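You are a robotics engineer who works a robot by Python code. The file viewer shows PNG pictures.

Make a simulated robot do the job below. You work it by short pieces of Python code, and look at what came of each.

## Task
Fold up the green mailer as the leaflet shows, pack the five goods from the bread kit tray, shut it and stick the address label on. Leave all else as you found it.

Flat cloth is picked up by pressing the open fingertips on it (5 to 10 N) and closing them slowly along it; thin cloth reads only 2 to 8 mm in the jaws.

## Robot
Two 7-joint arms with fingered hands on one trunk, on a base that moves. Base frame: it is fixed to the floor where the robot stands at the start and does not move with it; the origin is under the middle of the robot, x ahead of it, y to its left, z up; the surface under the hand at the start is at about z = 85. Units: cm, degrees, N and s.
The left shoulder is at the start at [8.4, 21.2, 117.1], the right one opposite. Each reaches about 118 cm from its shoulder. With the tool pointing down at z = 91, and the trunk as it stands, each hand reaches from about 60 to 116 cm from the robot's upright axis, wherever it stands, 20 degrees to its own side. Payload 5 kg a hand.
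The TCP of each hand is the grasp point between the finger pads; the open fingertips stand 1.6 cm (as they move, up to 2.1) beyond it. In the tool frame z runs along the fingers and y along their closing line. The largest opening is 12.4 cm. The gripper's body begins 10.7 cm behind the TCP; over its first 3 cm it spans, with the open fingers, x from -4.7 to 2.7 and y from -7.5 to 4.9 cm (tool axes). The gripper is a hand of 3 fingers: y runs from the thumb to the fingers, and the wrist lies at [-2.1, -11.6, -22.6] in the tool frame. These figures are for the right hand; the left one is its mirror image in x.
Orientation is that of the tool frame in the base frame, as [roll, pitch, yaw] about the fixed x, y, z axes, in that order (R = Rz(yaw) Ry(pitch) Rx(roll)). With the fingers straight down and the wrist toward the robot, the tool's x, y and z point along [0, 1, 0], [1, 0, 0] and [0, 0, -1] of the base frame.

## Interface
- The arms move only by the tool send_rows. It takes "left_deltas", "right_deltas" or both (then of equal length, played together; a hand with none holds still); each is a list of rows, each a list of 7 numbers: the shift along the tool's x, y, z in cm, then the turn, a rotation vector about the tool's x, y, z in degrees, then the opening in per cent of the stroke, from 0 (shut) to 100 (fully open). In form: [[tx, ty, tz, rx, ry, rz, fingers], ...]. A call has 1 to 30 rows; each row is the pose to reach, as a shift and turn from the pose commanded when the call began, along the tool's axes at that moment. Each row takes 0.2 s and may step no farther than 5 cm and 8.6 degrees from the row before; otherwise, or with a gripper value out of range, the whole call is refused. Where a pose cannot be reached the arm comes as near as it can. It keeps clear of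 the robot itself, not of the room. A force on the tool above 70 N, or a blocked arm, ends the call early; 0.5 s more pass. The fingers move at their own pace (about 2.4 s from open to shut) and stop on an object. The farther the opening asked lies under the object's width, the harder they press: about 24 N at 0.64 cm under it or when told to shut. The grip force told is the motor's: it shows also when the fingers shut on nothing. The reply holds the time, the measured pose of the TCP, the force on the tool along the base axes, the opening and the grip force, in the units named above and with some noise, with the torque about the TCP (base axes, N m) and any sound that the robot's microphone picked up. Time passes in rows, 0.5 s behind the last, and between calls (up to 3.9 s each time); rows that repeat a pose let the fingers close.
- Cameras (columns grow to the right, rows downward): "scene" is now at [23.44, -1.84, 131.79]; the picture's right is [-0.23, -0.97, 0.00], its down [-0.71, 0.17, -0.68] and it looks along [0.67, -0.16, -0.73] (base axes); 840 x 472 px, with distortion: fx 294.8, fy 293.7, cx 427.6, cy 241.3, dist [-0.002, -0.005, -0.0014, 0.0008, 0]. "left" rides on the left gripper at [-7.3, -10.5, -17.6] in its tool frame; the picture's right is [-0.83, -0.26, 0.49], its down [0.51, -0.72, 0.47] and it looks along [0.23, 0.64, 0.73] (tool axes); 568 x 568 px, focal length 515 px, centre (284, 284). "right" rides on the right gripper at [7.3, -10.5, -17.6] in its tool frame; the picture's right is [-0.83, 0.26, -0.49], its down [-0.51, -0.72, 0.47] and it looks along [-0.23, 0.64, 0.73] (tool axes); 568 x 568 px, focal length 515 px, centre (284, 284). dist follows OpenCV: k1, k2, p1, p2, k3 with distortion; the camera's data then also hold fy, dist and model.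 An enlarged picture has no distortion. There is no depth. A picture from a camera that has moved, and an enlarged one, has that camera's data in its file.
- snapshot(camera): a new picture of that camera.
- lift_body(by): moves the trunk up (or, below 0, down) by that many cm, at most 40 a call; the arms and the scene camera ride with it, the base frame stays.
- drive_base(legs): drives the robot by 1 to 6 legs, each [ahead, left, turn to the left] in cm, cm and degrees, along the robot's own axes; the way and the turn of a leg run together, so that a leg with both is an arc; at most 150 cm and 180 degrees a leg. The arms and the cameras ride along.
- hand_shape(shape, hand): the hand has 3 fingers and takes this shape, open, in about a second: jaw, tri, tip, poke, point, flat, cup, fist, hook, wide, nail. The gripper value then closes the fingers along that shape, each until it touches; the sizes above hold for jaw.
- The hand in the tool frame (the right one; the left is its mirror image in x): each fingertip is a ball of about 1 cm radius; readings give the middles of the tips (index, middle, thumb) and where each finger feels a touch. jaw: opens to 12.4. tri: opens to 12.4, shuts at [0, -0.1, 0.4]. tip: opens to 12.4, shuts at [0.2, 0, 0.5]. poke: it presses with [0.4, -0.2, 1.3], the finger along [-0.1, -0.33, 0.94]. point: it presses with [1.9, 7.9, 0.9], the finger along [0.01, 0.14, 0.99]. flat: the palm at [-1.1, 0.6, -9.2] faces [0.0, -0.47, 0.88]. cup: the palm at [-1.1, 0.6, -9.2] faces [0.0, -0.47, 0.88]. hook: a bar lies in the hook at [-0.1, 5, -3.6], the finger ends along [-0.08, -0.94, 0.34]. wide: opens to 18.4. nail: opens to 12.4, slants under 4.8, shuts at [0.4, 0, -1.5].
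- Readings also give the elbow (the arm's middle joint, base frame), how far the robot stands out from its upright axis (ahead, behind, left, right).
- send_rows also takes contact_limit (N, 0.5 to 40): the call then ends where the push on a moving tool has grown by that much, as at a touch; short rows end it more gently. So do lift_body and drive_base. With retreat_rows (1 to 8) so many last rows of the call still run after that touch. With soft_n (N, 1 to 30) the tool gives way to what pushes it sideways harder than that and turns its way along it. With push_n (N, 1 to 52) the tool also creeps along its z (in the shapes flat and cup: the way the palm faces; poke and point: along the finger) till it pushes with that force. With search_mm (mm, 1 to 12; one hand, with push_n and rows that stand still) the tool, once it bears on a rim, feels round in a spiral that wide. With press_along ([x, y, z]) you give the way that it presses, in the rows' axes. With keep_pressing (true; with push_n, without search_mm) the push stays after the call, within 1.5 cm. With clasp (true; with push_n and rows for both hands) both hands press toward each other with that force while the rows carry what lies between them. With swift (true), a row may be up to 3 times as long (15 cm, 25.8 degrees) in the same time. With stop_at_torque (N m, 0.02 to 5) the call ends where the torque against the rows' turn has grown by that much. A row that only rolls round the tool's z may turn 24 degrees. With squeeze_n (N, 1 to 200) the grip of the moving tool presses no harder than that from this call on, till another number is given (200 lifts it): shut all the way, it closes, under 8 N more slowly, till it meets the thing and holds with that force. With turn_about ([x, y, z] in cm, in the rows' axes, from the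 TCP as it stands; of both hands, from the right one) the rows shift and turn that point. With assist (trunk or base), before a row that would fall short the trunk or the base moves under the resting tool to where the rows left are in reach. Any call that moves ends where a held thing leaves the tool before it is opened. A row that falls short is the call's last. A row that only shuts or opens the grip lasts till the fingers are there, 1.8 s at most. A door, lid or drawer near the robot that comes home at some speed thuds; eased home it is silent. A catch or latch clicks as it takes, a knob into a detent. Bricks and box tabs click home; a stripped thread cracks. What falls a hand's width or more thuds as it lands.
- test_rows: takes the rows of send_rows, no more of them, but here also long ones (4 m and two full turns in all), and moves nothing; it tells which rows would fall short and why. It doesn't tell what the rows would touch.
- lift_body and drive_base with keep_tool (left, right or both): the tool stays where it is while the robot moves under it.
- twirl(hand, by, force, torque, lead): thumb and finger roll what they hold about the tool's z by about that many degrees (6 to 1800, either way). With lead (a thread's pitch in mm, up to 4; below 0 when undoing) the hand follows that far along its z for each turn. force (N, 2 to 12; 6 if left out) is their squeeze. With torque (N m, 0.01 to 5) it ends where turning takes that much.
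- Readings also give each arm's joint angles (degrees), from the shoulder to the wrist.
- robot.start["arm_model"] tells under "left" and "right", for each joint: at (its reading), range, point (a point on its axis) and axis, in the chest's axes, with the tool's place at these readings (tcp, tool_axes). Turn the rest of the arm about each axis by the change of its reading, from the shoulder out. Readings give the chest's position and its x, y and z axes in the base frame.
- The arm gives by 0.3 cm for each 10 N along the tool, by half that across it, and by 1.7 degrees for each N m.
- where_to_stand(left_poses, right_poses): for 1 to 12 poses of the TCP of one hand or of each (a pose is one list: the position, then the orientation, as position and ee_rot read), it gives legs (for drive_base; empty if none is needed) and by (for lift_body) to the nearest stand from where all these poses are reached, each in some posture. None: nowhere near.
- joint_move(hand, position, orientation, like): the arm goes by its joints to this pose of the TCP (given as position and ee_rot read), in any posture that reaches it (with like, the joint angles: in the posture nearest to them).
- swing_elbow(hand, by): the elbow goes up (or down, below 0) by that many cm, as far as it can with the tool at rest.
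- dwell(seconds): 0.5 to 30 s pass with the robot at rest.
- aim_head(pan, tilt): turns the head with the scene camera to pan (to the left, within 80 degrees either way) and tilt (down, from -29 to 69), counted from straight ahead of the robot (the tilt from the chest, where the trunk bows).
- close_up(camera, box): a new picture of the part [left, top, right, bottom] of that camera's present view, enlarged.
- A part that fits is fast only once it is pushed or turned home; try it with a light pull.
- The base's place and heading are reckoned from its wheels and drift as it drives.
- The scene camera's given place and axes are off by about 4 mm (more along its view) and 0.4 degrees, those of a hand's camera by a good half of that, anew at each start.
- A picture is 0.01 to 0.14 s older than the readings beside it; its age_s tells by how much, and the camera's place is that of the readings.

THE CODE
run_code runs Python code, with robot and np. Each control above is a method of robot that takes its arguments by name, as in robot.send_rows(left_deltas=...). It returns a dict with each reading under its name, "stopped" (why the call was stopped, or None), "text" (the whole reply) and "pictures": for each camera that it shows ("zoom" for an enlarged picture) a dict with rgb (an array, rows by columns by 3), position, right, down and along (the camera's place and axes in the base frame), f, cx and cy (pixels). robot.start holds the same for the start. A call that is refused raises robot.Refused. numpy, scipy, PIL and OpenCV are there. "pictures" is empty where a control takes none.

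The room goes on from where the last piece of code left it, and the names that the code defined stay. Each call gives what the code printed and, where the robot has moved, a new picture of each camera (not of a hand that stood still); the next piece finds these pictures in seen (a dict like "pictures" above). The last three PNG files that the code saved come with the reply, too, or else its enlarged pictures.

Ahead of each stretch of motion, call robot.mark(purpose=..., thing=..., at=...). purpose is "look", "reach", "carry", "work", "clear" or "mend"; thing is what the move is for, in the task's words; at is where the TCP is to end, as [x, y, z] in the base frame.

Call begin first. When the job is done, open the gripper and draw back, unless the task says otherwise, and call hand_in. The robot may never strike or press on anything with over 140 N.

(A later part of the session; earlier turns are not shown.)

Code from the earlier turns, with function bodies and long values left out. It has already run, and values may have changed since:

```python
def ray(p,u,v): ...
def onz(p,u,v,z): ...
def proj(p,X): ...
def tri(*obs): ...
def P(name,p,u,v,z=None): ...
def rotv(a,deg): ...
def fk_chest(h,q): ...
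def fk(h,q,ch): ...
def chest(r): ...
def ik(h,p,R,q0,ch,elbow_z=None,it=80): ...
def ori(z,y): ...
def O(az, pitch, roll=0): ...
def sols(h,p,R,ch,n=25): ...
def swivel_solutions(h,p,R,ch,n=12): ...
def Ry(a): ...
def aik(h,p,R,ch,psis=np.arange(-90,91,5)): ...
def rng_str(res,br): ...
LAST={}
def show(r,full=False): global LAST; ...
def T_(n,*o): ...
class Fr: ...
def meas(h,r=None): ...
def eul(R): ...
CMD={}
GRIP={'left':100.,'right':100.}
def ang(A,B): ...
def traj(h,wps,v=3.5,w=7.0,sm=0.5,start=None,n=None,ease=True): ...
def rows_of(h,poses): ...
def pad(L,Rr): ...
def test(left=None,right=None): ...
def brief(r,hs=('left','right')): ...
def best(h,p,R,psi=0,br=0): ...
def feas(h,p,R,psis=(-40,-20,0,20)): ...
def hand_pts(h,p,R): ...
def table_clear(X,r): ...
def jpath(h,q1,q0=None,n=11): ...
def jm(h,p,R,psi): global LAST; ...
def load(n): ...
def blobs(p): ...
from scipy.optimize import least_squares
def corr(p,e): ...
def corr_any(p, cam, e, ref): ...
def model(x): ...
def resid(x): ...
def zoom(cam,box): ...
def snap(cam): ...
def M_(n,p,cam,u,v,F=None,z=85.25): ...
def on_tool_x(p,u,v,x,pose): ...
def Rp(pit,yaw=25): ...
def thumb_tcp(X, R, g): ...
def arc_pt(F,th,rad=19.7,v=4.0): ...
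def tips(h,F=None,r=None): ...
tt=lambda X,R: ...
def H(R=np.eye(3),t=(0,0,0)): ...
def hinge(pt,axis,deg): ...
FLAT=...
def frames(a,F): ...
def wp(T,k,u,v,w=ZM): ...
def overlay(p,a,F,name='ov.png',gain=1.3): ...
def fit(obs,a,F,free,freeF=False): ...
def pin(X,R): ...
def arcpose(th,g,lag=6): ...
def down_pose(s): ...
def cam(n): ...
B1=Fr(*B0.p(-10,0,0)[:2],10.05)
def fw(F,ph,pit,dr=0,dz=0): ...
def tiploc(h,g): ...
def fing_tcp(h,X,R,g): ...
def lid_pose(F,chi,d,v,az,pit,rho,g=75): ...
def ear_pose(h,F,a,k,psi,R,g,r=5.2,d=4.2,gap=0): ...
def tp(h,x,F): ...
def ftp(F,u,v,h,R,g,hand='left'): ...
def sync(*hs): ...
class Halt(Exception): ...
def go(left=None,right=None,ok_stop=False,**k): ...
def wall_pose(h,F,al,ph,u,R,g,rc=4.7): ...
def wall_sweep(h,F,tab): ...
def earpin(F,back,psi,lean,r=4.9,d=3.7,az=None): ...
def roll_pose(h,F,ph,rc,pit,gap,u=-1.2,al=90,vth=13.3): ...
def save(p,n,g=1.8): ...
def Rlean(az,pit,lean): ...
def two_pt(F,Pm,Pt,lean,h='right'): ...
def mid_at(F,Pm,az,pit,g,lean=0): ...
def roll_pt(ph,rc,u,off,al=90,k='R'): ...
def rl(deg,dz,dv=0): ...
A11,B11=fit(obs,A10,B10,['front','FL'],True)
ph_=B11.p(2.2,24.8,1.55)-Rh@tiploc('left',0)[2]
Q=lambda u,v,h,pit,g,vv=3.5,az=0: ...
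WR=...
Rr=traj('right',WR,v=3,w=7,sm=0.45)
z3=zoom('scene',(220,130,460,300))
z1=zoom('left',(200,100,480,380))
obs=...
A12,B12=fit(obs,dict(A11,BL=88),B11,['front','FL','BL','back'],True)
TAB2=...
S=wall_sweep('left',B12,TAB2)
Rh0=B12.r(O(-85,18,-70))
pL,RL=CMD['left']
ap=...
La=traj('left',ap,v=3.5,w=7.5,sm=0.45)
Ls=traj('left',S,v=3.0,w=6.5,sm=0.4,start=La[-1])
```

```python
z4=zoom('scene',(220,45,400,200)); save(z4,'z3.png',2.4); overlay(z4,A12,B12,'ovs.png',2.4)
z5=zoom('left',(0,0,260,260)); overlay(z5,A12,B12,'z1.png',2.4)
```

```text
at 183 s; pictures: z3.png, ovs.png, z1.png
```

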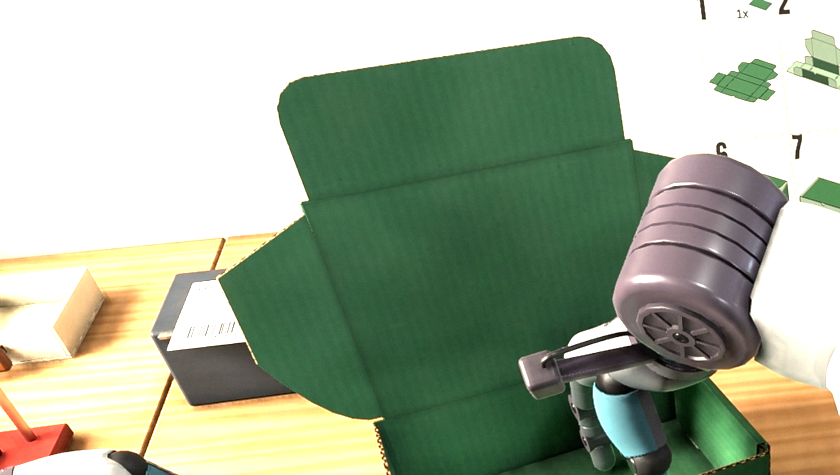

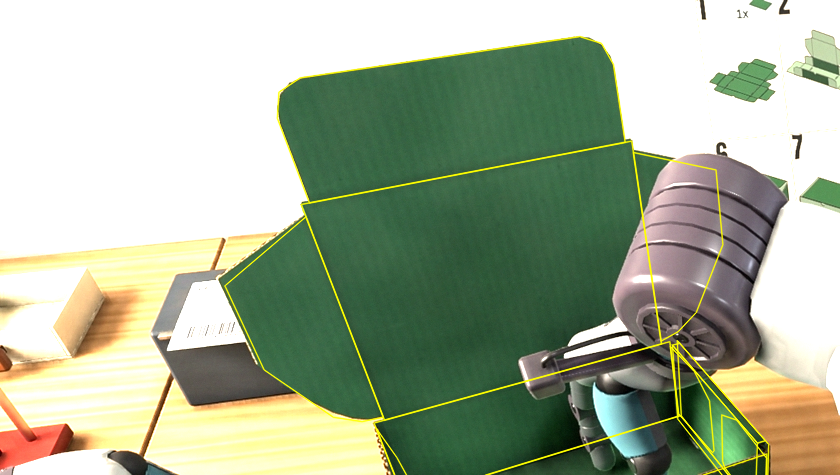

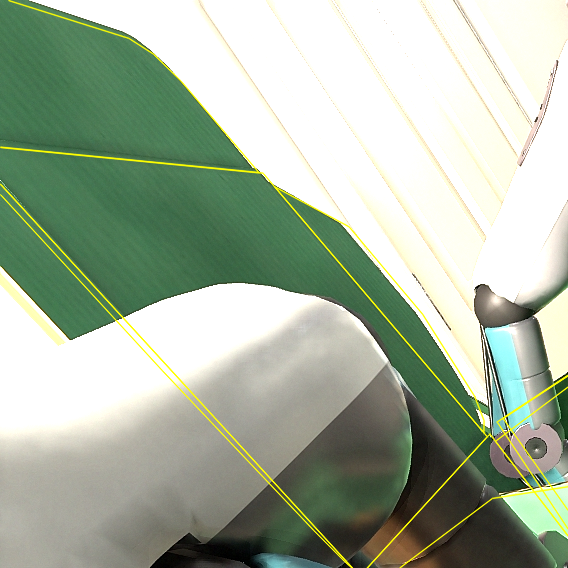

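```python
def resd(x):
    a=dict(A12,dL=x[0],lid=x[1]); T=frames(a,B12); r=[]
    for p,k,uv,px in [(z4,'dL',(27.6,17.55),(219,277)),(z4,'dL',(22,17.55),(257,365)),(z4,'lid',(30.65,11.2),(303,202)),(z4,'lid',(30.65,-11.2),(632,140)),(z5,'lid',(30.65,-11.2),(261,172))]:
        r+=list(np.cross(wp(T,k,*uv)-p['position'],ray(p,*px)))
    P1,P2=wp(T,'dL',27.6,17.55),wp(T,'dL',22,17.55)
    for px in ((0,274),(65,343)):
        d=ray(z5,*px); n=np.cross(P2-P1,d); n/=np.linalg.norm(n); r.append(2*(P1-z5['position'])@n)
    return np.array(r)
s=least_squares(resd,[10,-3]); print(s.x,np.abs(s.fun).max())
A12.update(dL=s.x[0],lid=s.x[1]); T=frames(A12,B12)
for uv in FLAT['dL']: print(B12.inv(wp(T,'dL',*uv)).round(2))
```

```text
[12.04 -3.34] 0.2082998162666705
[ 8.57 11.2   7.51]
[ 8.28 12.76  7.95]
[ 8.05 14.53  9.19]
[ 8.02 17.41 14.13]
[ 8.69 17.41 19.69]
[10.28 11.2  21.81]
at 183 s; pictures: none, as the robot has not moved
```

```python
ap=[(pL+[0,0,1.3],RL,2,1.3),(pL+[0,0,3.3]+B12.R@[-0.5,1,0],B12.r(O(-90,53,-5)),10),ftp(B12,-1.3,28.5,6.8,B12.r(O(-88,43,-23)),36),ftp(B12,-4.7,31.0,3.3,B12.r(O(-86,28,-50)),74),ftp(B12,-5.4,30.2,-2.4,Rh0,100),ftp(B12,-5.0,24.9,-2.4,Rh0,100)]
Ls=traj('left',ap+[x+(3.0,) for x in S],v=3.5,w=7.0,sm=0.4)
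for x in Ls[:20]: print(tp('left',x,B12),round(x[2]))
if test(Ls,None):
    robot.mark(purpose='work',thing='green mailer: hold its floor down',at=[float(x) for x in CMD['right'][0]])
    go(None,[CMD['right']+(58,)]*3,push_n=22,keep_pressing=True,press_along=[float(x) for x in CMD['right'][1].T@np.array([0,0,-1.])])
    k=[i for i,x in enumerate(Ls) if tp('left',x,B12)[0][2]<-1.5][-1]+1
    robot.mark(purpose='reach',thing='green mailer: left side flap, from below',at=[float(x) for x in Ls[k-1][0]])
    r=go(Ls[:k],None,quiet=True)
    robot.mark(purpose='work',thing='green mailer: fold the left wall up and over',at=[float(x) for x in Ls[-1][0]])
    r=go(Ls[k:],None)
    print(tips('left',B12).round(2)); print(tips('right',B12).round(2))
    z3=zoom('scene',(220,130,460,300)); overlay(z3,dict(A12,oL=90,iL=92,BL=90),B12,'ovs.png',2.0)
```

```text
[[1.2, 23.1, 1.7], [3.6, 23.1, 1.7], [2.0, 25.0, 0.6]] 0
[[1.1, 23.1, 3.0], [3.5, 23.1, 2.9], [1.9, 25.3, 1.7]] 3
[[0.8, 23.7, 5.0], [3.1, 23.9, 4.8], [1.3, 26.6, 3.0]] 10
[[0.0, 25.1, 5.8], [2.4, 25.4, 5.5], [-0.0, 28.6, 3.0]] 18
[[-0.7, 26.6, 6.3], [1.6, 27.2, 5.8], [-1.5, 30.7, 2.6]] 27
[[-1.3, 28.1, 6.6], [0.9, 28.8, 6.0], [-3.1, 32.5, 2.2]] 35
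[[-2.1, 28.8, 6.2], [0.0, 29.6, 5.3], [-5.0, 33.3, 1.0]] 43
[[-2.9, 29.3, 5.5], [-0.9, 30.1, 4.4], [-7.1, 33.7, -0.3]] 52
[[-3.6, 29.8, 4.7], [-1.8, 30.8, 3.4], [-9.4, 34.0, -1.7]] 60
[[-4.3, 30.5, 3.9], [-2.7, 31.4, 2.4], [-11.6, 34.2, -2.9]] 69
[[-4.8, 30.8, 2.7], [-3.4, 31.8, 1.0], [-13.7, 33.9, -4.1]] 77
[[-5.0, 30.6, 1.1], [-3.8, 31.5, -0.8], [-15.5, 32.9, -5.5]] 85
[[-5.2, 30.3, -0.7], [-4.2, 31.2, -2.7], [-17.2, 31.9, -6.8]] 93
[[-5.3, 29.4, -2.2], [-4.5, 30.2, -4.3], [-18.5, 30.2, -7.7]] 99
[[-5.1, 26.4, -2.3], [-4.4, 27.1, -4.4], [-18.5, 27.1, -7.7]] 100
[[-5.0, 25.0, -0.5], [-4.2, 25.7, -2.7], [-18.3, 25.8, -5.9]] 100
[[-4.8, 24.7, 2.5], [-3.9, 25.6, 0.5], [-17.8, 26.2, -3.4]] 100
[[-4.3, 23.9, 5.0], [-3.2, 24.9, 3.1], [-16.8, 26.5, -1.7]] 100
[[-3.7, 23.0, 6.9], [-2.4, 24.1, 5.2], [-15.3, 26.8, -0.5]] 98
[[-3.0, 22.0, 8.3], [-1.6, 23.1, 6.8], [-13.3, 26.8, 0.5]] 95
TEST 32 rows: every row is in reach
left fingertips at the last pose, as now bent (base frame): [[55.1, -11.9, 92.7], [57.1, -10.4, 92.8], [55.6, -10.5, 93.0]]
  * right joints allow a turn about the tool's z of: [120.0, -210.0]
 left: box [ 1.85 24.51  1.63] F [ 2.25  0.84 15.3 ] T [-0.08  0.04 -0.02] w 0.0 gf 24.0 err 0.44 0.2
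 right: box [-0.61 -4.16  1.99] F [ 0.8  -1.14 21.  ] T [ 0.11  0.58 -0.06] w 7.29 gf 0.1 err 0.0 0.0
    q [97.5, 35.3, -68.1, 104.4, 44.9, -76.4, 48.9] elbow [34.19, -71.52, 101.56]
    right_mean force [0.58, -0.21, 14.53]
    right_still pressing with 22
    right_fingertips [[0.85, 4.6, 0.51], [-1.48, 4.53, 0.46], [0.02, -4.72, 0.45]]
    right_touch [[1.36, 4.89, 1.56], [-1.11, 4.4, 1.63], [0.53, -5.22, 1.58]]
  * left joints allow a turn about the tool's z of: [150.0, -190.0]
 left: box [ 1.31 10.14  8.26] F [-0.64  1.72  3.6 ] T [-0.18 -0.03  0.01] w 4.49 gf 0.0 err 0.38 0.3
    q [93.4, 43.4, -52.9, 94.9, 96.0, -67.8, -34.5] elbow [13.62, 24.22, 101.44]
    left_fingertips [[-0.88, 3.44, 0.61], [1.5, 3.2, 0.43], [-0.01, -3.54, 0.49]]
    left_touch [None, [1.26, 2.91, 1.49], None]
 right: box [-0.63 -4.19  1.78] F [ 0.79  0.52 21.9 ] T [0.11 0.48 0.02] w 7.11 gf 0.2 err 0.21 0.2
[[ 0.41  6.66  8.25]
 [ 2.79  6.91  8.39]
 [ 1.32 13.55  7.17]]
[[ 3.98 -3.31  1.38]
 [ 3.91 -5.7   1.45]
 [-5.44 -4.15  1.48]]
at 192 s; pictures: scene, left, ovs.png
```

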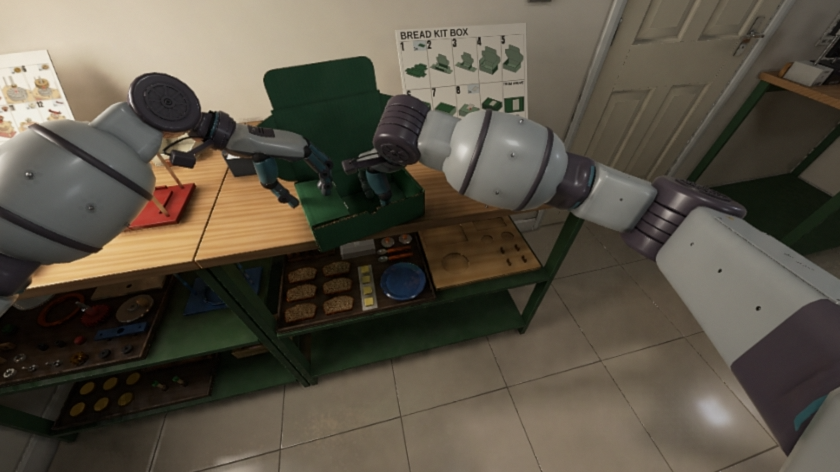

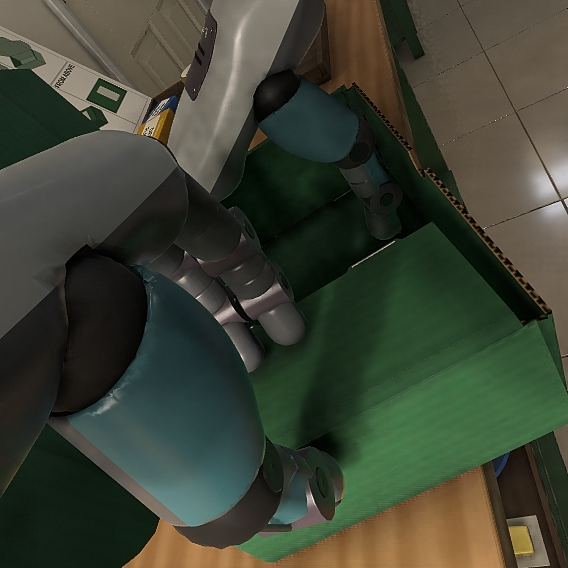

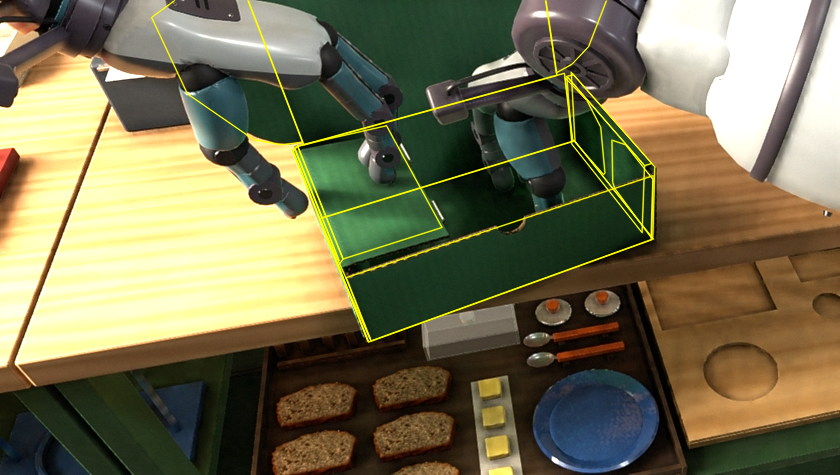

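```python
sync('left')
RO=[roll_pose('left',B12,ph,rc,pit,gap,u=0.7,al=90.5) for ph,rc,pit,gap in [(112,4.6,86,0.05),(127,4.6,92,0),(142,4.6,96,0),(155,4.6,99,0),(166,4.6,100,0)]]
Ls=traj('left',RO,v=1.3,w=5,sm=0.35)
for x in Ls: print(tp('left',x,B12),round(x[2]))
if test(Ls,None):
    robot.mark(purpose='work',thing='green mailer: roll the left inner wall down',at=[float(x) for x in Ls[-1][0]])
    r=go(Ls,None,ok_stop=True,squeeze_n=16)
    print(tips('left',B12).round(2)); print(tips('right',B12).round(2))
    z3=zoom('scene',(270,150,390,260)); overlay(z3,dict(A12,oL=90,iL=168,BL=90),B12,'ovs.png',2.4)
    zr=snap('right'); save(zr,'z2.png',2.6)
```

```text
[[0.5, 6.7, 8.1], [2.9, 6.7, 8.1], [1.4, 13.4, 7.2]] 38
[[0.6, 6.8, 7.4], [3.0, 6.8, 7.4], [1.5, 13.4, 6.9]] 36
[[0.7, 7.0, 6.4], [3.1, 7.0, 6.4], [1.5, 13.3, 6.5]] 34
[[0.7, 7.5, 5.3], [3.1, 7.5, 5.3], [1.5, 13.3, 5.9]] 30
[[0.7, 8.4, 4.2], [3.1, 8.4, 4.1], [1.5, 13.3, 5.0]] 23
[[0.7, 9.2, 3.5], [3.1, 9.2, 3.5], [1.5, 13.3, 4.4]] 17
[[0.7, 9.3, 3.4], [3.1, 9.3, 3.4], [1.5, 13.3, 4.3]] 16
TEST 7 rows: every row is in reach
left fingertips at the last pose, as now bent (base frame): [[56.0, -12.9, 87.8], [58.0, -11.7, 88.1], [53.8, -6.2, 89.3]]
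  * left joints allow a turn about the tool's z of: [140.0, -90.0]
 left: box [ 1.56 11.28  4.41] F [0.34 6.99 7.8 ] T [-0.   -0.01  0.03] w 2.8 gf 16.3 err 0.23 0.5
    q [100.2, 39.0, -62.6, 91.7, 85.7, -79.5, -27.3] elbow [17.88, 21.65, 103.97]
    left_fingertips [[-0.73, 1.67, 0.21], [1.55, 1.81, 0.3], [0.01, -1.95, 0.21]]
    left_touch [[-0.8, 1.08, 0.6], [1.42, 1.11, 0.56], [-0.05, -1.17, 0.08]]
 right: box [-0.62 -4.17  1.78] F [-0.42 -2.12 20.8 ] T [0.02 0.46 0.02] w 7.11 gf 0.4 err 0.21 0.4
[[ 0.84  9.67  3.91]
 [ 3.12  9.57  3.8 ]
 [ 1.55 13.24  4.55]]
[[ 3.99 -3.29  1.39]
 [ 3.96 -5.76  1.49]
 [-5.39 -4.21  1.43]]
at 194 s; pictures: scene, left, ovs.png, z2.png
```

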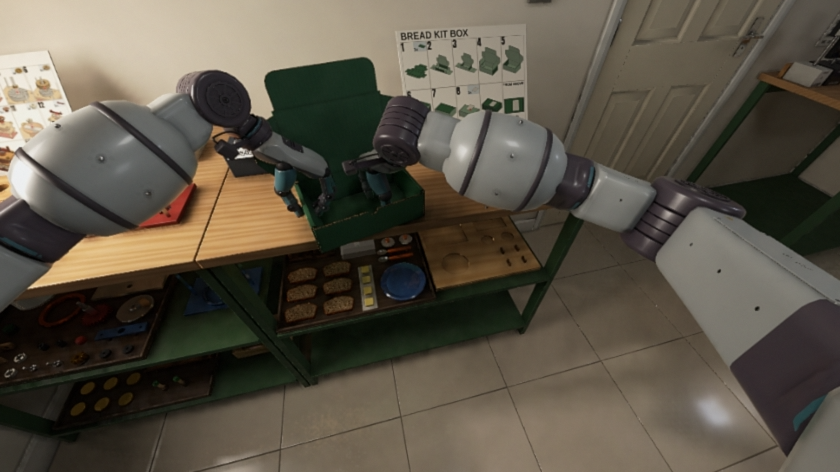

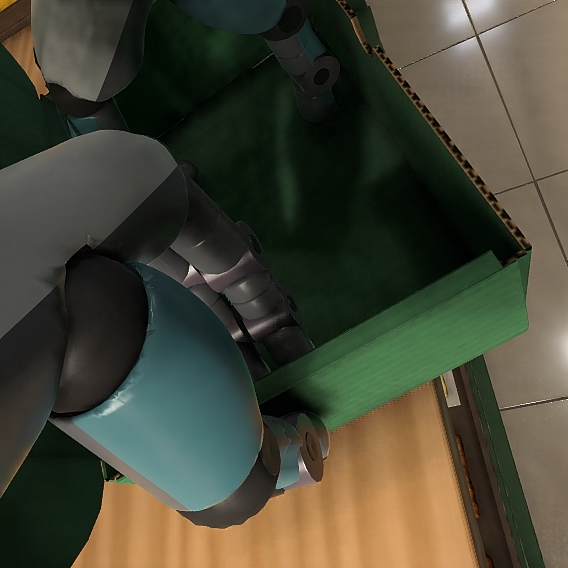

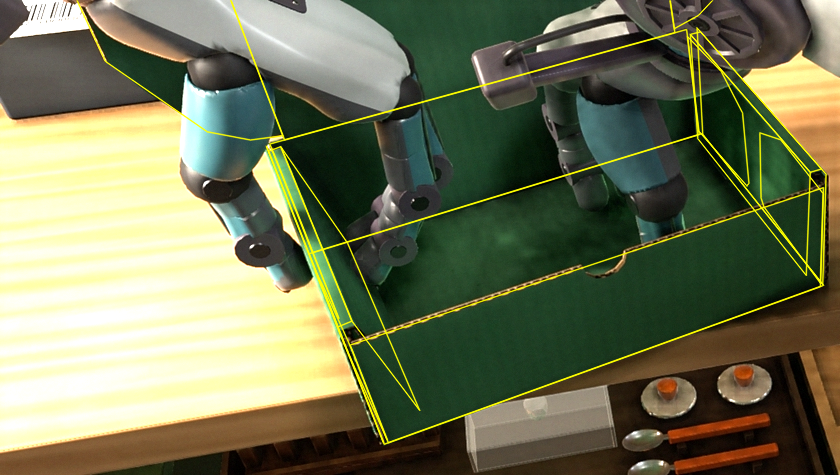

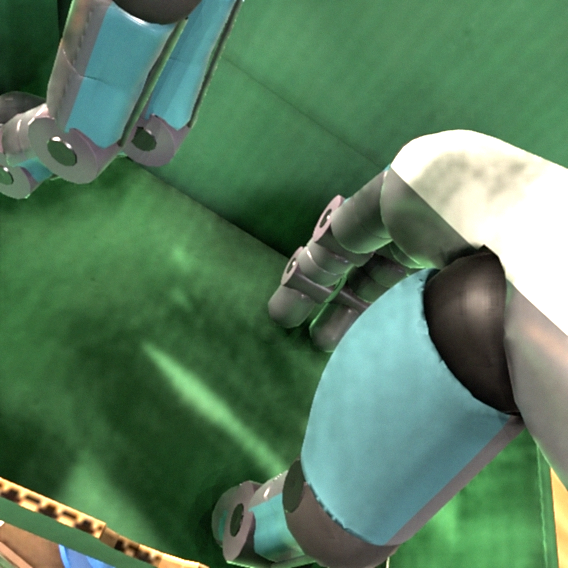

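```python
pL,RL=CMD['left']; print(B12.inv(pL))
tgt=pL+B12.R@np.array([0,0.6,0.1])
Ls=[(pL+(tgt-pL)*f,RL,g) for f,g in ((0.35,11),(0.7,6),(1,0),(1,0),(1,0))]
robot.mark(purpose='work',thing='green mailer: press the left inner wall out against the ears',at=[float(x) for x in tgt])
r=go(Ls,None,ok_stop=True,squeeze_n=22)
print(tips('left',B12).round(2)); print(tips('right',B12).round(2))
zl=zoom('left',(380,190,560,370)); save(zl,'z1.png',2.2)
z3=zoom('scene',(285,180,345,240)); save(z3,'z3.png',2.8)
```

```text
[ 1.52 11.21  4.19]
  * left joints allow a turn about the tool's z of: [140.0, -190.0]
 left: box [ 1.63 11.79  4.48] F [-2.77  7.65  7.2 ] T [ 0.02 -0.01 -0.03] w 1.66 gf 22.2 err 0.22 0.5
    q [100.1, 39.5, -62.4, 91.8, 86.0, -79.7, -27.7] elbow [17.52, 22.49, 104.19]
    left_mean force [-5.47, 4.31, 6.09]
    left_fingertips [[-0.79, 1.22, 0.31], [1.51, 1.2, 0.21], [-0.15, -1.34, 0.07]]
    left_touch [[-0.88, 0.43, 0.39], [1.49, 0.42, 0.39], [-0.16, -0.59, -0.02]]
 right: box [-0.61 -4.16  1.78] F [-0.56 -1.94 20.9 ] T [ 0.07  0.43 -0.02] w 7.11 gf 0.1 err 0.21 0.3
[[ 0.85 10.64  3.96]
 [ 3.15 10.66  4.06]
 [ 1.47 13.12  4.65]]
[[ 3.99 -3.29  1.38]
 [ 3.97 -5.76  1.48]
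 [-5.39 -4.2   1.44]]
at 196 s; pictures: scene, left, z1.png, z3.png
```

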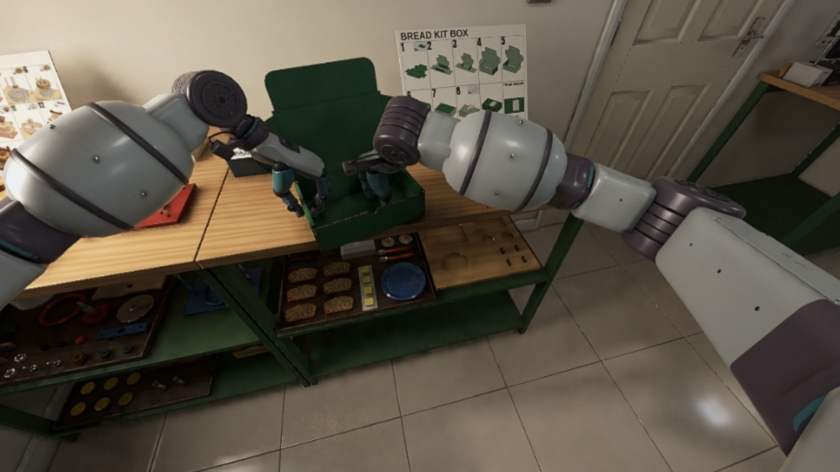

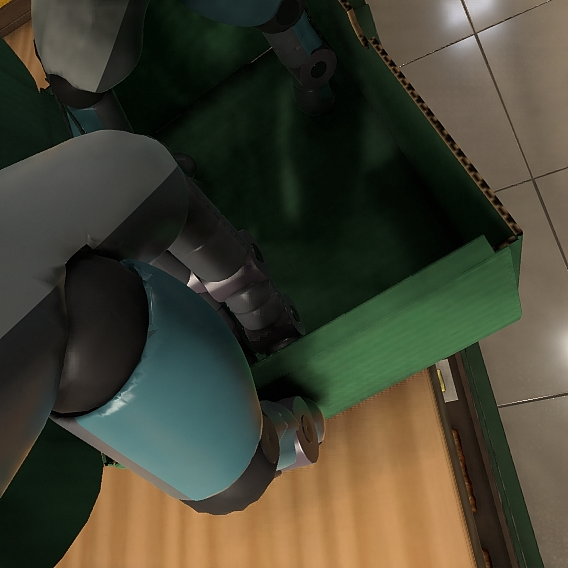

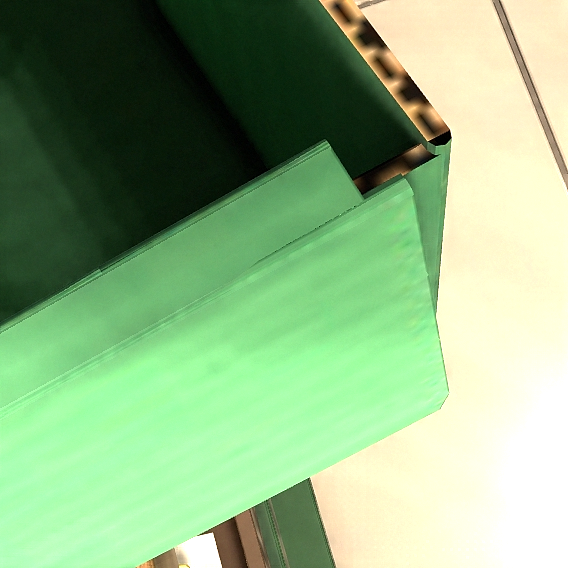

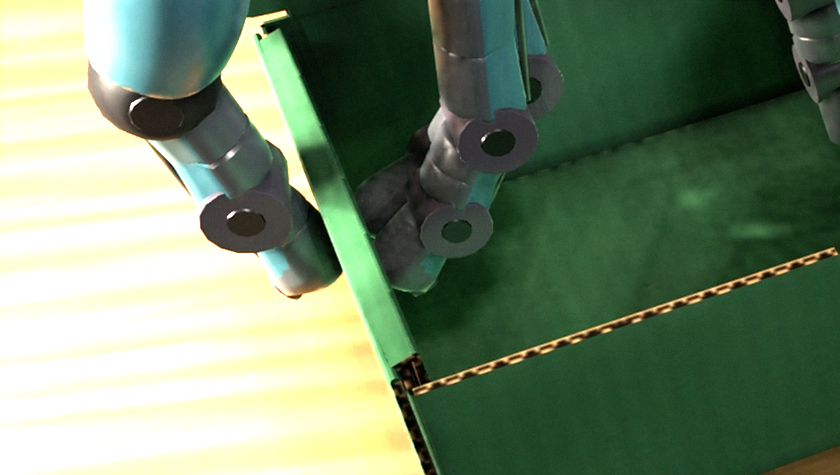

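```python
o=B1.p(7.0,-4.0,0); BT=Fr(o[0],o[1],10.05); print(BT)
pL,RL=CMD['left']; loc=B12.inv(pL); Rloc=B12.R.T@RL
def lpose(F,dh): return (F.p(loc[0],loc[1],loc[2]+dh),F.R@Rloc,0)
Lm=traj('left',[lpose(B12,0.16)+(0.1,),lpose(BT,0.16)+(1.5,)],v=1.5,w=3,sm=0.6)
sync('right'); pR,RR=CMD['right']
Rp_=BT.r(Rlean(68,62,0)); Rp_=BT.R@rotv([0,1,0],-8)@O(68,62); gp=10
hov=BT.p(-5.0,11.7,9.6)-Rp_@tiploc('right',gp)[2]
WR=[(pR+[0,0,1.6],RR,56,1.6),(B12.p(-0.8,-3.5,10.8),B12.r(O(3,86)),42),(BT.p(-5.5,5,12.0),BT.R@rotv([0,1,0],-5)@O(48,70),20),(hov+[0,0,0.9],Rp_,gp),(hov,Rp_,gp,0.8)]
Rr=traj('right',WR,v=3.5,w=7,sm=0.45)
Lm=[CMD['left']+(0,)]*2+Lm
print(len(Lm),len(Rr))
for i,x in enumerate(Rr):
    l=Lm[min(i,len(Lm)-1)]; Rb=l[1]@Rloc.T; ob=l[0]-Rb@loc; Fi=Fr(ob[0],ob[1],np.degrees(np.arctan2(Rb[1,0],Rb[0,0])))
    print(tp('right',x,Fi),round(x[2]),'wrist',Fi.inv(x[0]+x[1]@np.array([-2.1,-11.6,-22.6])).round(0),'cam',Fi.inv(x[0]+x[1]@np.array([7.3,-10.5,-17.6])).round(0))
test(Lm,Rr)
```

```text
Fr(63.28,-23.97,10.05,85.00)
12 15
[[4.0, -3.3, 1.0], [4.0, -5.7, 1.0], [-5.2, -4.1, 0.9]] 58 wrist [-13.  -6.  24.] cam [-11.   3.  19.]
[[3.9, -3.3, 2.4], [3.9, -5.7, 2.4], [-5.1, -4.1, 2.3]] 56 wrist [-13.  -6.  25.] cam [-12.   3.  20.]
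[[3.5, -3.0, 5.6], [3.5, -5.4, 5.6], [-4.9, -4.0, 5.4]] 51 wrist [-13.  -6.  28.] cam [-12.   3.  23.]
[[3.0, -2.6, 9.0], [3.1, -5.0, 9.0], [-4.6, -3.8, 8.7]] 45 wrist [-14.  -6.  31.] cam [-13.   3.  26.]
[[2.4, -1.5, 10.8], [2.7, -3.9, 10.8], [-4.4, -3.2, 10.2]] 40 wrist [-15.  -7.  32.] cam [-14.   3.  27.]
[[1.6, 0.4, 11.3], [2.2, -1.9, 11.3], [-4.4, -2.1, 10.3]] 35 wrist [-16.  -7.  31.] cam [-16.   2.  27.]
[[0.3, 2.4, 11.7], [1.3, 0.2, 11.7], [-4.7, -0.7, 10.4]] 31 wrist [-17.  -8.  31.] cam [-18.   2.  26.]
[[-1.1, 4.3, 12.0], [0.1, 2.3, 12.0], [-5.1, 0.8, 10.5]] 27 wrist [-17.  -9.  30.] cam [-20.   0.  25.]
[[-2.7, 5.9, 12.3], [-1.1, 4.1, 12.4], [-5.6, 2.2, 10.7]] 22 wrist [-18. -10.  29.] cam [-21.  -1.  24.]
[[-4.0, 8.0, 12.4], [-2.2, 6.5, 12.5], [-6.0, 4.3, 10.7]] 19 wrist [-17. -10.  28.] cam [-22.  -2.  23.]
[[-4.7, 10.6, 12.3], [-2.7, 9.3, 12.5], [-5.9, 7.0, 10.6]] 16 wrist [-16.  -9.  27.] cam [-21.  -1.  22.]
[[-4.8, 13.0, 12.1], [-2.7, 12.0, 12.4], [-5.4, 9.7, 10.5]] 12 wrist [-14.  -8.  26.] cam [-20.  -1.  21.]
[[-4.8, 14.7, 11.7], [-2.6, 13.8, 12.0], [-5.0, 11.5, 10.2]] 10 wrist [-13.  -7.  25.] cam [-19.  -1.  20.]
[[-4.8, 14.8, 11.2], [-2.6, 13.9, 11.5], [-5.0, 11.7, 9.7]] 10 wrist [-12.  -7.  24.] cam [-19.  -1.  19.]
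[[-4.8, 14.8, 11.1], [-2.6, 13.9, 11.4], [-5.0, 11.7, 9.6]] 10 wrist [-12.  -7.  24.] cam [-19.  -1.  19.]
TEST 15 rows: every row is in reach
left fingertips at the last pose, as now bent (base frame): [[62.2, -13.4, 88.8], [64.5, -13.0, 88.9], [62.5, -10.9, 89.4]]
right fingertips at the last pose, as now bent (base frame): [[56.4, -7.9, 97.0], [58.7, -8.5, 97.4], [56.1, -16.1, 92.5]]
at 196 s; pictures: scene
```

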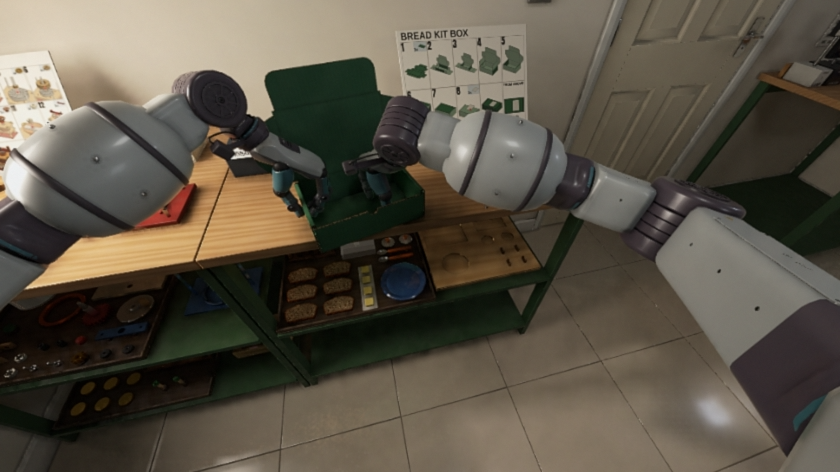

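```python
WR[-1]=(hov+[0,0,0.3],Rp_,gp,0.8); WR[-2]=(hov+[0,0,1.1],Rp_,gp)
Rr=traj('right',WR,v=3.5,w=7,sm=0.45)
robot.mark(purpose='carry',thing='green mailer: slide it back onto the table',at=[float(x) for x in Lm[-1][0]])
r=go(Lm,Rr,ok_stop=True,squeeze_n=10)
BX=BT
print(tips('left',BT).round(2)); print(tips('right',BT).round(2))
p,R=meas('left')
for t in LAST['left_touch']:
    if t is not None: print('touch',BT.inv(p+R@np.array(t)).round(2))
zr=snap('right'); overlay(zr,dict(A12,oL=90,iL=180,BL=90),BT,'z2.png',2.2)
```

```text
STOPPED: stopped in row 4 (right hand): the held thing left the tool; the commanded pose is now the measured one
  * left joints allow a turn about the tool's z of: [140.0, -110.0]
  * right joints allow a turn about the tool's z of: [130.0, -210.0]
  * stopped in row 4 (right hand): the held thing left the tool; the commanded pose is now the measured one
 left: box [ 1.98 11.45  4.31] F [-0.54  0.03  2.9 ] T [-0.03  0.05 -0.06] w 1.45 gf 10.8 err 0.0 0.0
    q [100.3, 39.4, -62.4, 91.9, 85.9, -79.8, -27.6] elbow [17.67, 22.23, 104.24]
    left_fingertips [[-0.91, 1.22, 0.35], [1.54, 1.49, 0.29], [-0.09, -1.35, 0.23]]
    left_touch [[-0.9, 0.63, 0.5], [1.65, 0.57, 0.5], [-0.04, -0.5, 0.1]]
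 right: box [-0.43 -4.19  3.41] F [0.48 0.33 0.1 ] T [0.05 0.04 0.02] w 4.68 gf 9.4 err 0.0 0.0
    q [98.0, 35.6, -67.2, 105.9, 44.4, -76.9, 49.2] elbow [34.43, -72.16, 101.83]
    right_fingertips [[0.74, 3.09, 0.4], [-1.61, 3.21, 0.47], [0.12, -2.65, 0.21]]
[[-5.57 14.79  3.75]
 [-3.13 15.15  3.76]
 [-5.43 17.42  4.32]]
[[-0.58  1.87  3.1 ]
 [ 0.14 -0.37  3.03]
 [-5.98 -0.18  3.12]]
touch [-5.72 15.38  3.71]
touch [-3.27 16.09  3.72]
touch [-5.16 16.61  4.3 ]
at 197 s; pictures: scene, right, left, z2.png
```

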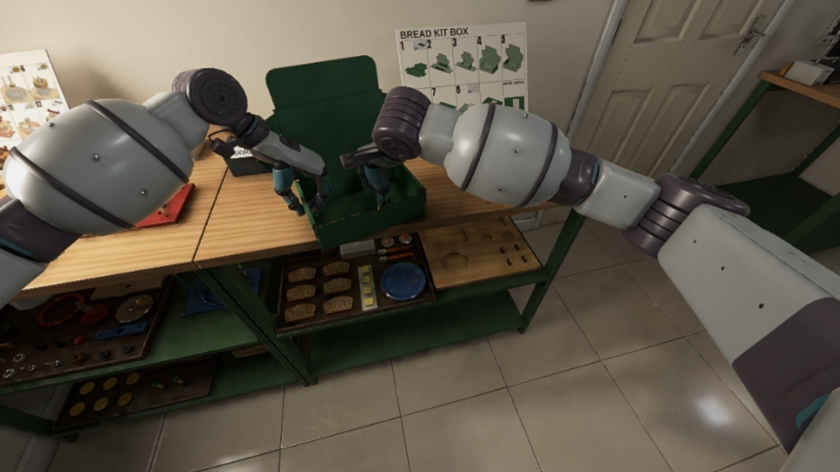

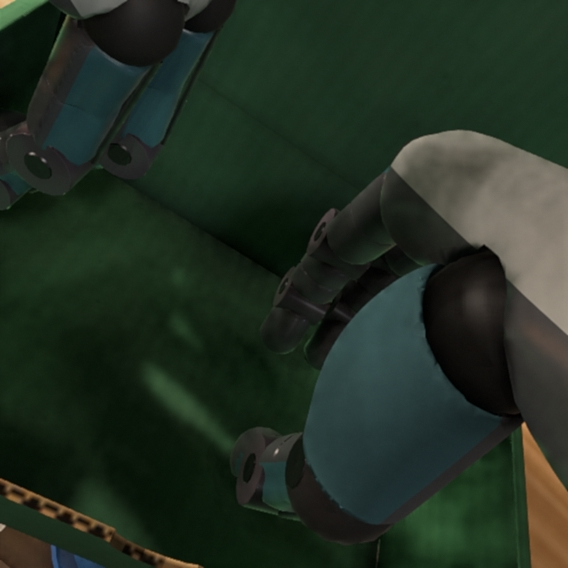

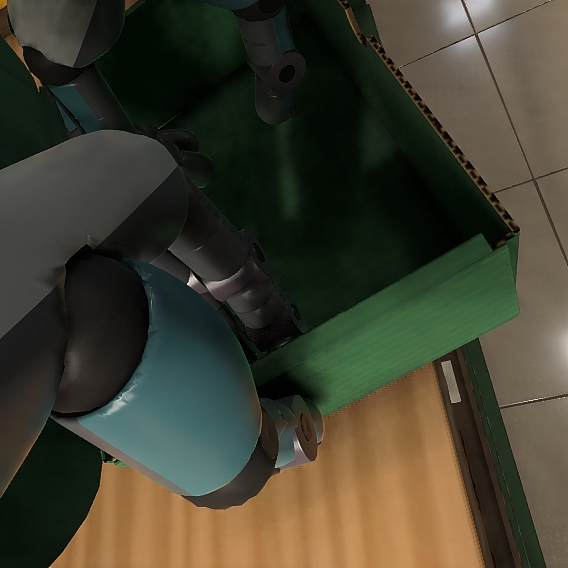

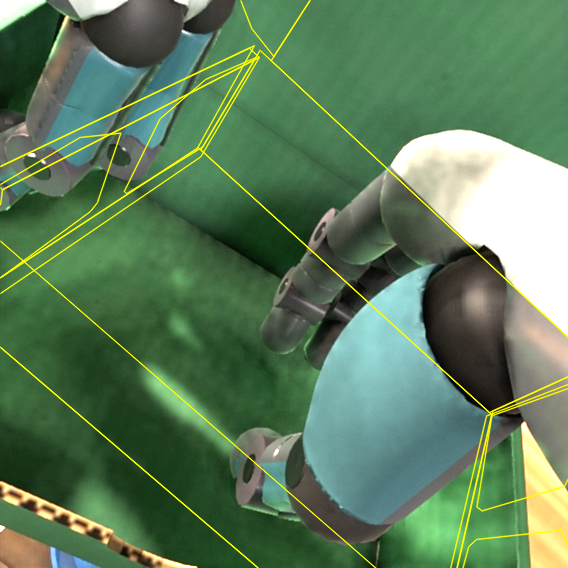

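```python
GRIP['right']=38; GRIP['left']=0
Lm=[CMD['left']+(0,)]+traj('left',[lpose(BT,0.12)+(1.5,)],v=1.5,w=3,sm=0.6)
WR2=[(B12.p(-0.3,-3.5,10.8),B12.r(O(3,86)),36)]+WR[2:]
Rr=traj('right',WR2,v=3.5,w=7,sm=0.45)
r=go(Lm,Rr,ok_stop=True)
print(tips('left',BT).round(2)); print(tips('right',BT).round(2))
p,R=meas('left')
for t in LAST['left_touch']:
    if t is not None: print('touch',BT.inv(p+R@np.array(t)).round(2))
zr=snap('right'); overlay(zr,dict(A12,oL=90,iL=180,BL=90),BT,'z2.png',2.2)
```

```text
* left joints allow a turn about the tool's z of: [120.0, -50.0]
  * right joints allow a turn about the tool's z of: [120.0, -170.0]
 left: box [ 1.11 11.96  4.57] F [-0.33 -0.14 -0.3 ] T [-0.05 -0.03 -0.01] w 0.9 gf 10.1 err 0.46 0.3
    q [103.9, 28.2, -62.7, 74.4, 89.8, -84.9, -48.1] elbow [24.11, 15.04, 105.16]
    left_fingertips [[-0.82, 1.22, 0.44], [1.48, 1.07, 0.25], [0.03, -1.39, 0.3]]
    left_touch [[-0.79, 0.46, 0.59], [1.55, 0.42, 0.55], [0.2, -0.51, 0.15]]
 right: box [-4.89 12.95 11.08] F [-0.34  0.37  0.  ] T [-0.03  0.02  0.  ] w 1.22 gf 0.0 err 0.25 0.4
    q [97.4, 36.5, -66.5, 102.4, 81.9, -34.4, -17.8] elbow [33.54, -72.41, 101.9]
    right_fingertips [[0.75, 1.57, 0.53], [-1.57, 1.62, 0.53], [-0.08, -1.79, 0.37]]
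[[ 0.28 10.83  3.93]
 [ 2.58 10.94  4.13]
 [ 1.15 13.38  4.51]]
[[-5.02 14.74 11.33]
 [-2.87 13.93 11.65]
 [-5.17 11.61  9.87]]
touch [ 0.32 11.61  3.91]
touch [ 2.66 11.63  3.95]
touch [ 1.31 12.48  4.51]
at 202 s; pictures: scene, right, left, z2.png
```

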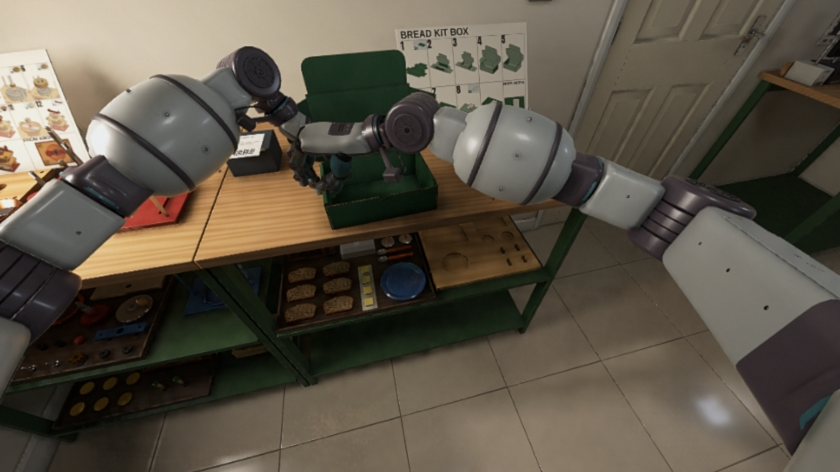

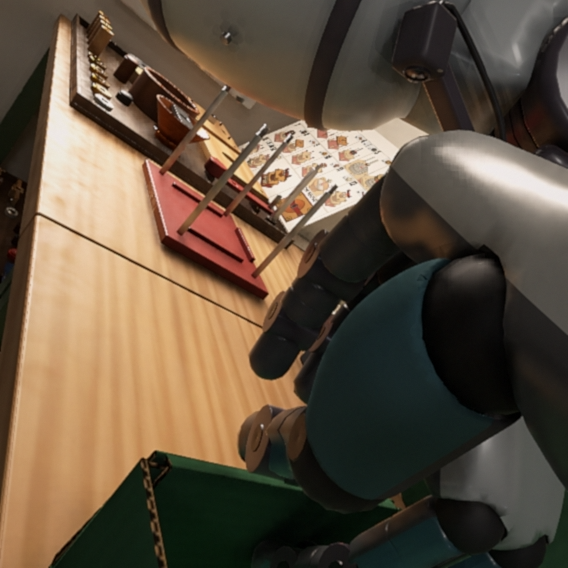

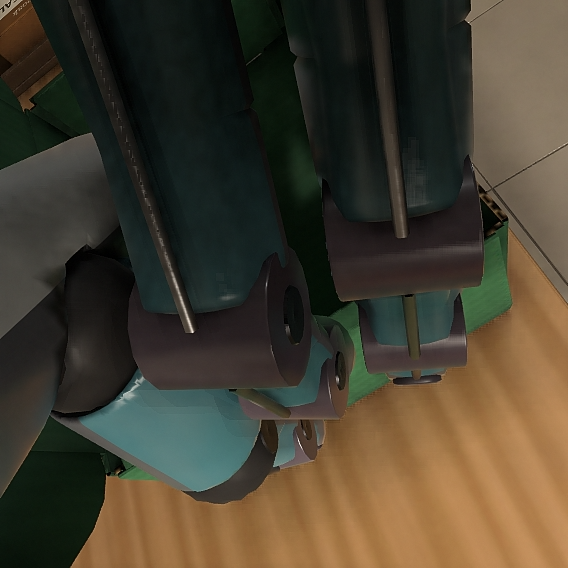

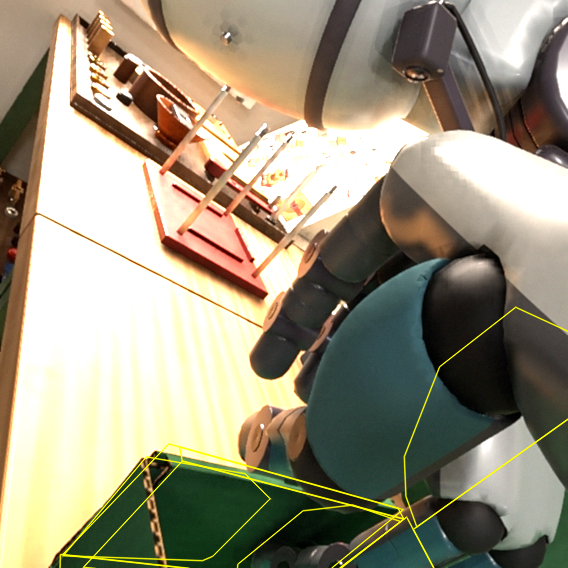

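```python
z3=zoom('scene',(295,150,455,240)); save(z3,'z3.png',2.4)
z2=zoom('right',(30,380,218,568)); save(z2,'z2.png',3.0)
z1=zoom('left',(420,160,568,330)); save(z1,'z1.png',2.4)
```

```text
at 202 s; pictures: z3.png, z2.png, z1.png
```

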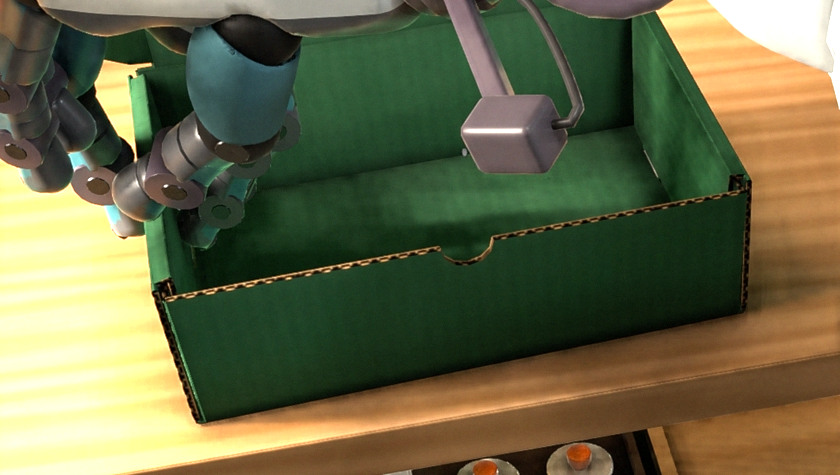

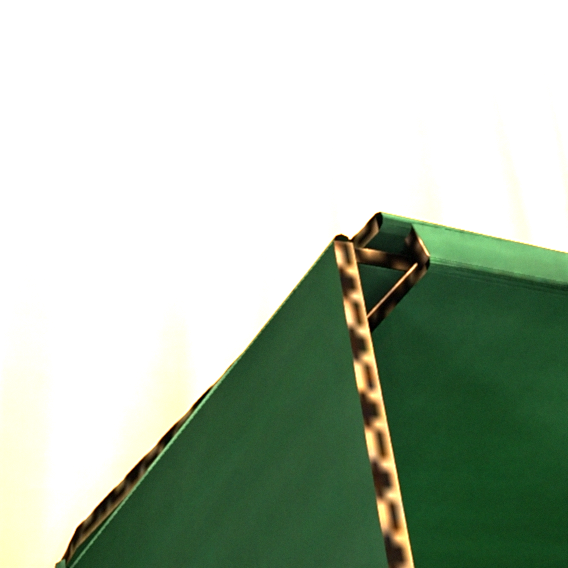

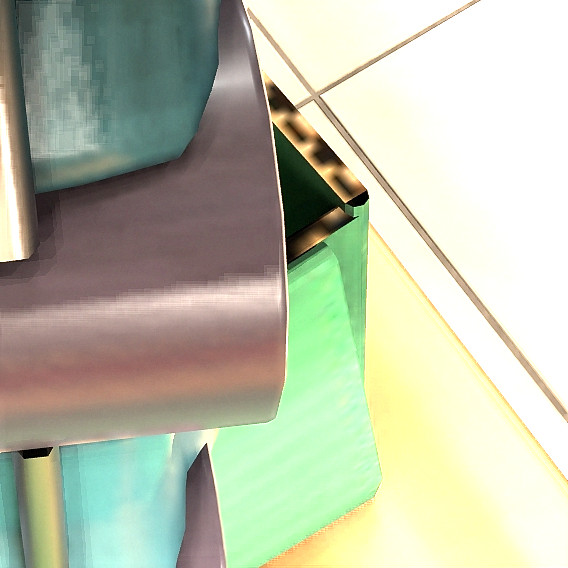

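```python
X,e=tri((z3,171,282),(z2,428,262)); print('inner top front',BT.inv(X).round(2),np.round(e,2))
X,e=tri((z3,155,292),(z2,380,215),(z1,328,243)); print('outer top front',BT.inv(X).round(2),np.round(e,2))
X,e=tri((z3,165,299),(z2,344,243),(z1,356,199)); print('front top left',BT.inv(X).round(2),np.round(e,2))
obs=[(z3,'front',(-15.2,11.95),(165,299)),(z3,'front',(-8.1,11.95),(204,421)),(z3,'front',(-8.1,-11.95),(741,312)),(z3,'front',(-15.2,-11.95),(746,191)),(z2,'front',(-15.2,11.95),(344,243)),(z1,'front',(-15.2,11.95),(356,199)),(z1,'oL',(-8,12.15),(378,492)),(z2,'oL',(-8,19.55),(380,217)),(z3,'oL',(8,19.55),(133,78))]
A13,B13=fit(obs,dict(A12,oL=90,iL=180,BL=90,FL=90),BT,['front','oL'],True); BX=B13
print(tips('right',B13).round(2),tips('left',B13).round(2))
print(B13.inv(onz(z2,428,262,92.8)).round(2))
```

```text
inner top front [-8.06 11.12  7.44] [0.08 0.08]
outer top front [-8.62 11.69  7.45] [0.04 0.02 0.03]
front top left [-9.06 11.34  7.31] [0.03 0.03 0.02]
{'front': 87.0, 'back': 86.5, 'lid': -3.3, 'dL': 12.0, 'BL': 90.0, 'FL': 90.0, 'BR': 90.0, 'FR': 90.0, 'oR': 88.0, 'iR': 180.0, 'oL': 89.6, 'iL': 180.0} Fr(63.43,-24.03,13.40,85.00) res [0.07 0.13 0.2  0.11 0.03 0.08 0.24 0.08 0.18]
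[[-4.27 15.1  11.33]
 [-2.18 14.16 11.65]
 [-4.61 11.98  9.87]] [[ 0.79 10.89  3.93]
 [ 3.09 10.86  4.13]
 [ 1.8  13.38  4.51]]
[-7.77 11.42  7.8 ]
at 202 s; pictures: none, as the robot has not moved
```

```python
pR,RR=CMD['right']
d=B13.R@np.array([0.15,-0.1,0])
Rr=[(pR+d+[0,0,-z],RR,gp) for z in (0.55,1.0,1.35,1.7,2.0,2.3,2.6)]
robot.mark(purpose='work',thing='green mailer: left inner wall, press its tabs home',at=[float(x) for x in Rr[-1][0]])
r=go(None,Rr,contact_limit=30,squeeze_n=200)
print(tips('right',B13).round(2),tips('left',B13).round(2))
p,R=meas('right')
for t in LAST['right_touch']:
    if t is not None: print('touch',B13.inv(p+R@np.array(t)).round(2))
z2=zoom('right',(30,330,318,568)); save(z2,'z2.png',3.0)
```

```text
* right joints allow a turn about the tool's z of: [170.0, -170.0]
 left: box [ 1.64 11.96  4.59] F [2.69 0.08 0.  ] T [-0.04 -0.01 -0.01] w 0.89 gf 10.0 err 0.51 0.2
 right: box [-4.2  13.16  9.48] F [-2.14  0.51 16.9 ] T [-0.16  0.13 -0.03] w 1.19 gf 0.1 err 1.11 0.3
    q [95.9, 36.6, -66.6, 102.1, 81.9, -33.5, -19.3] elbow [33.81, -72.61, 100.7]
    right_fingertips [[0.75, 1.57, 0.53], [-1.57, 1.62, 0.53], [0.03, -1.0, 0.24]]
    right_touch [None, None, [0.41, -1.86, 0.87]]
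[[-4.23 14.96  9.73]
 [-2.13 14.02 10.06]
 [-4.46 12.47  8.76]] [[ 0.75 10.89  3.94]
 [ 3.12 10.84  4.03]
 [ 1.85 13.44  4.51]]
touch [-4.86 12.2   7.74]
at 204 s; pictures: scene, right, z2.png
```

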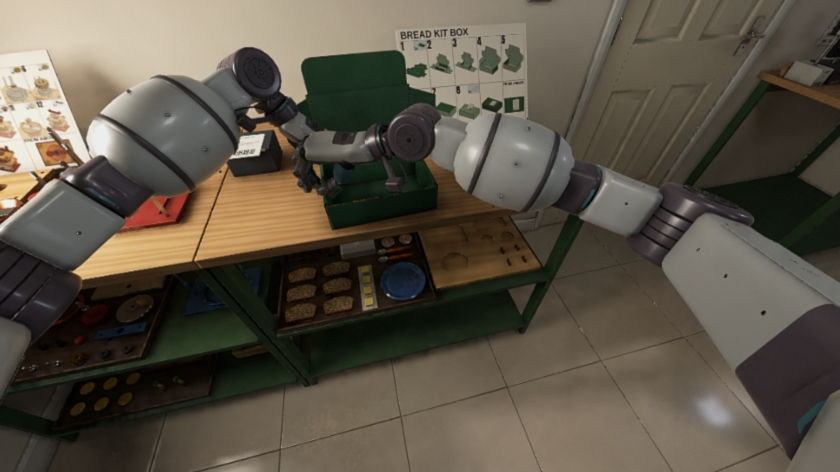

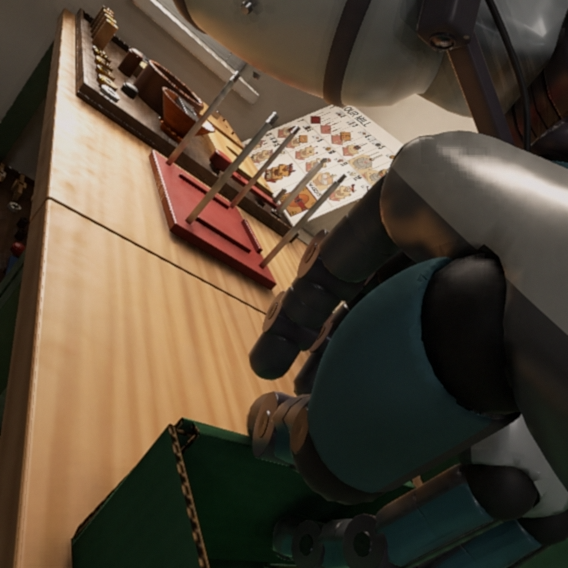

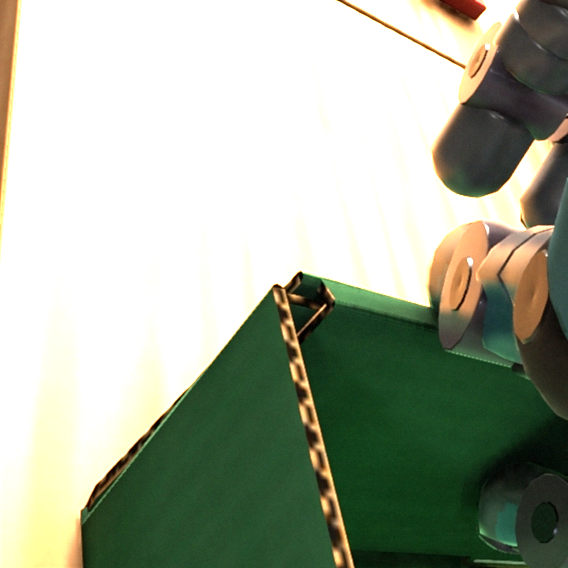

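```python
z2=zoom('right',(230,500,370,568)); save(z2,'z2.png',3.5)
z3=zoom('scene',(315,175,365,215)); save(z3,'z3.png',3.0)
```

```text
at 204 s; pictures: z2.png, z3.png
```

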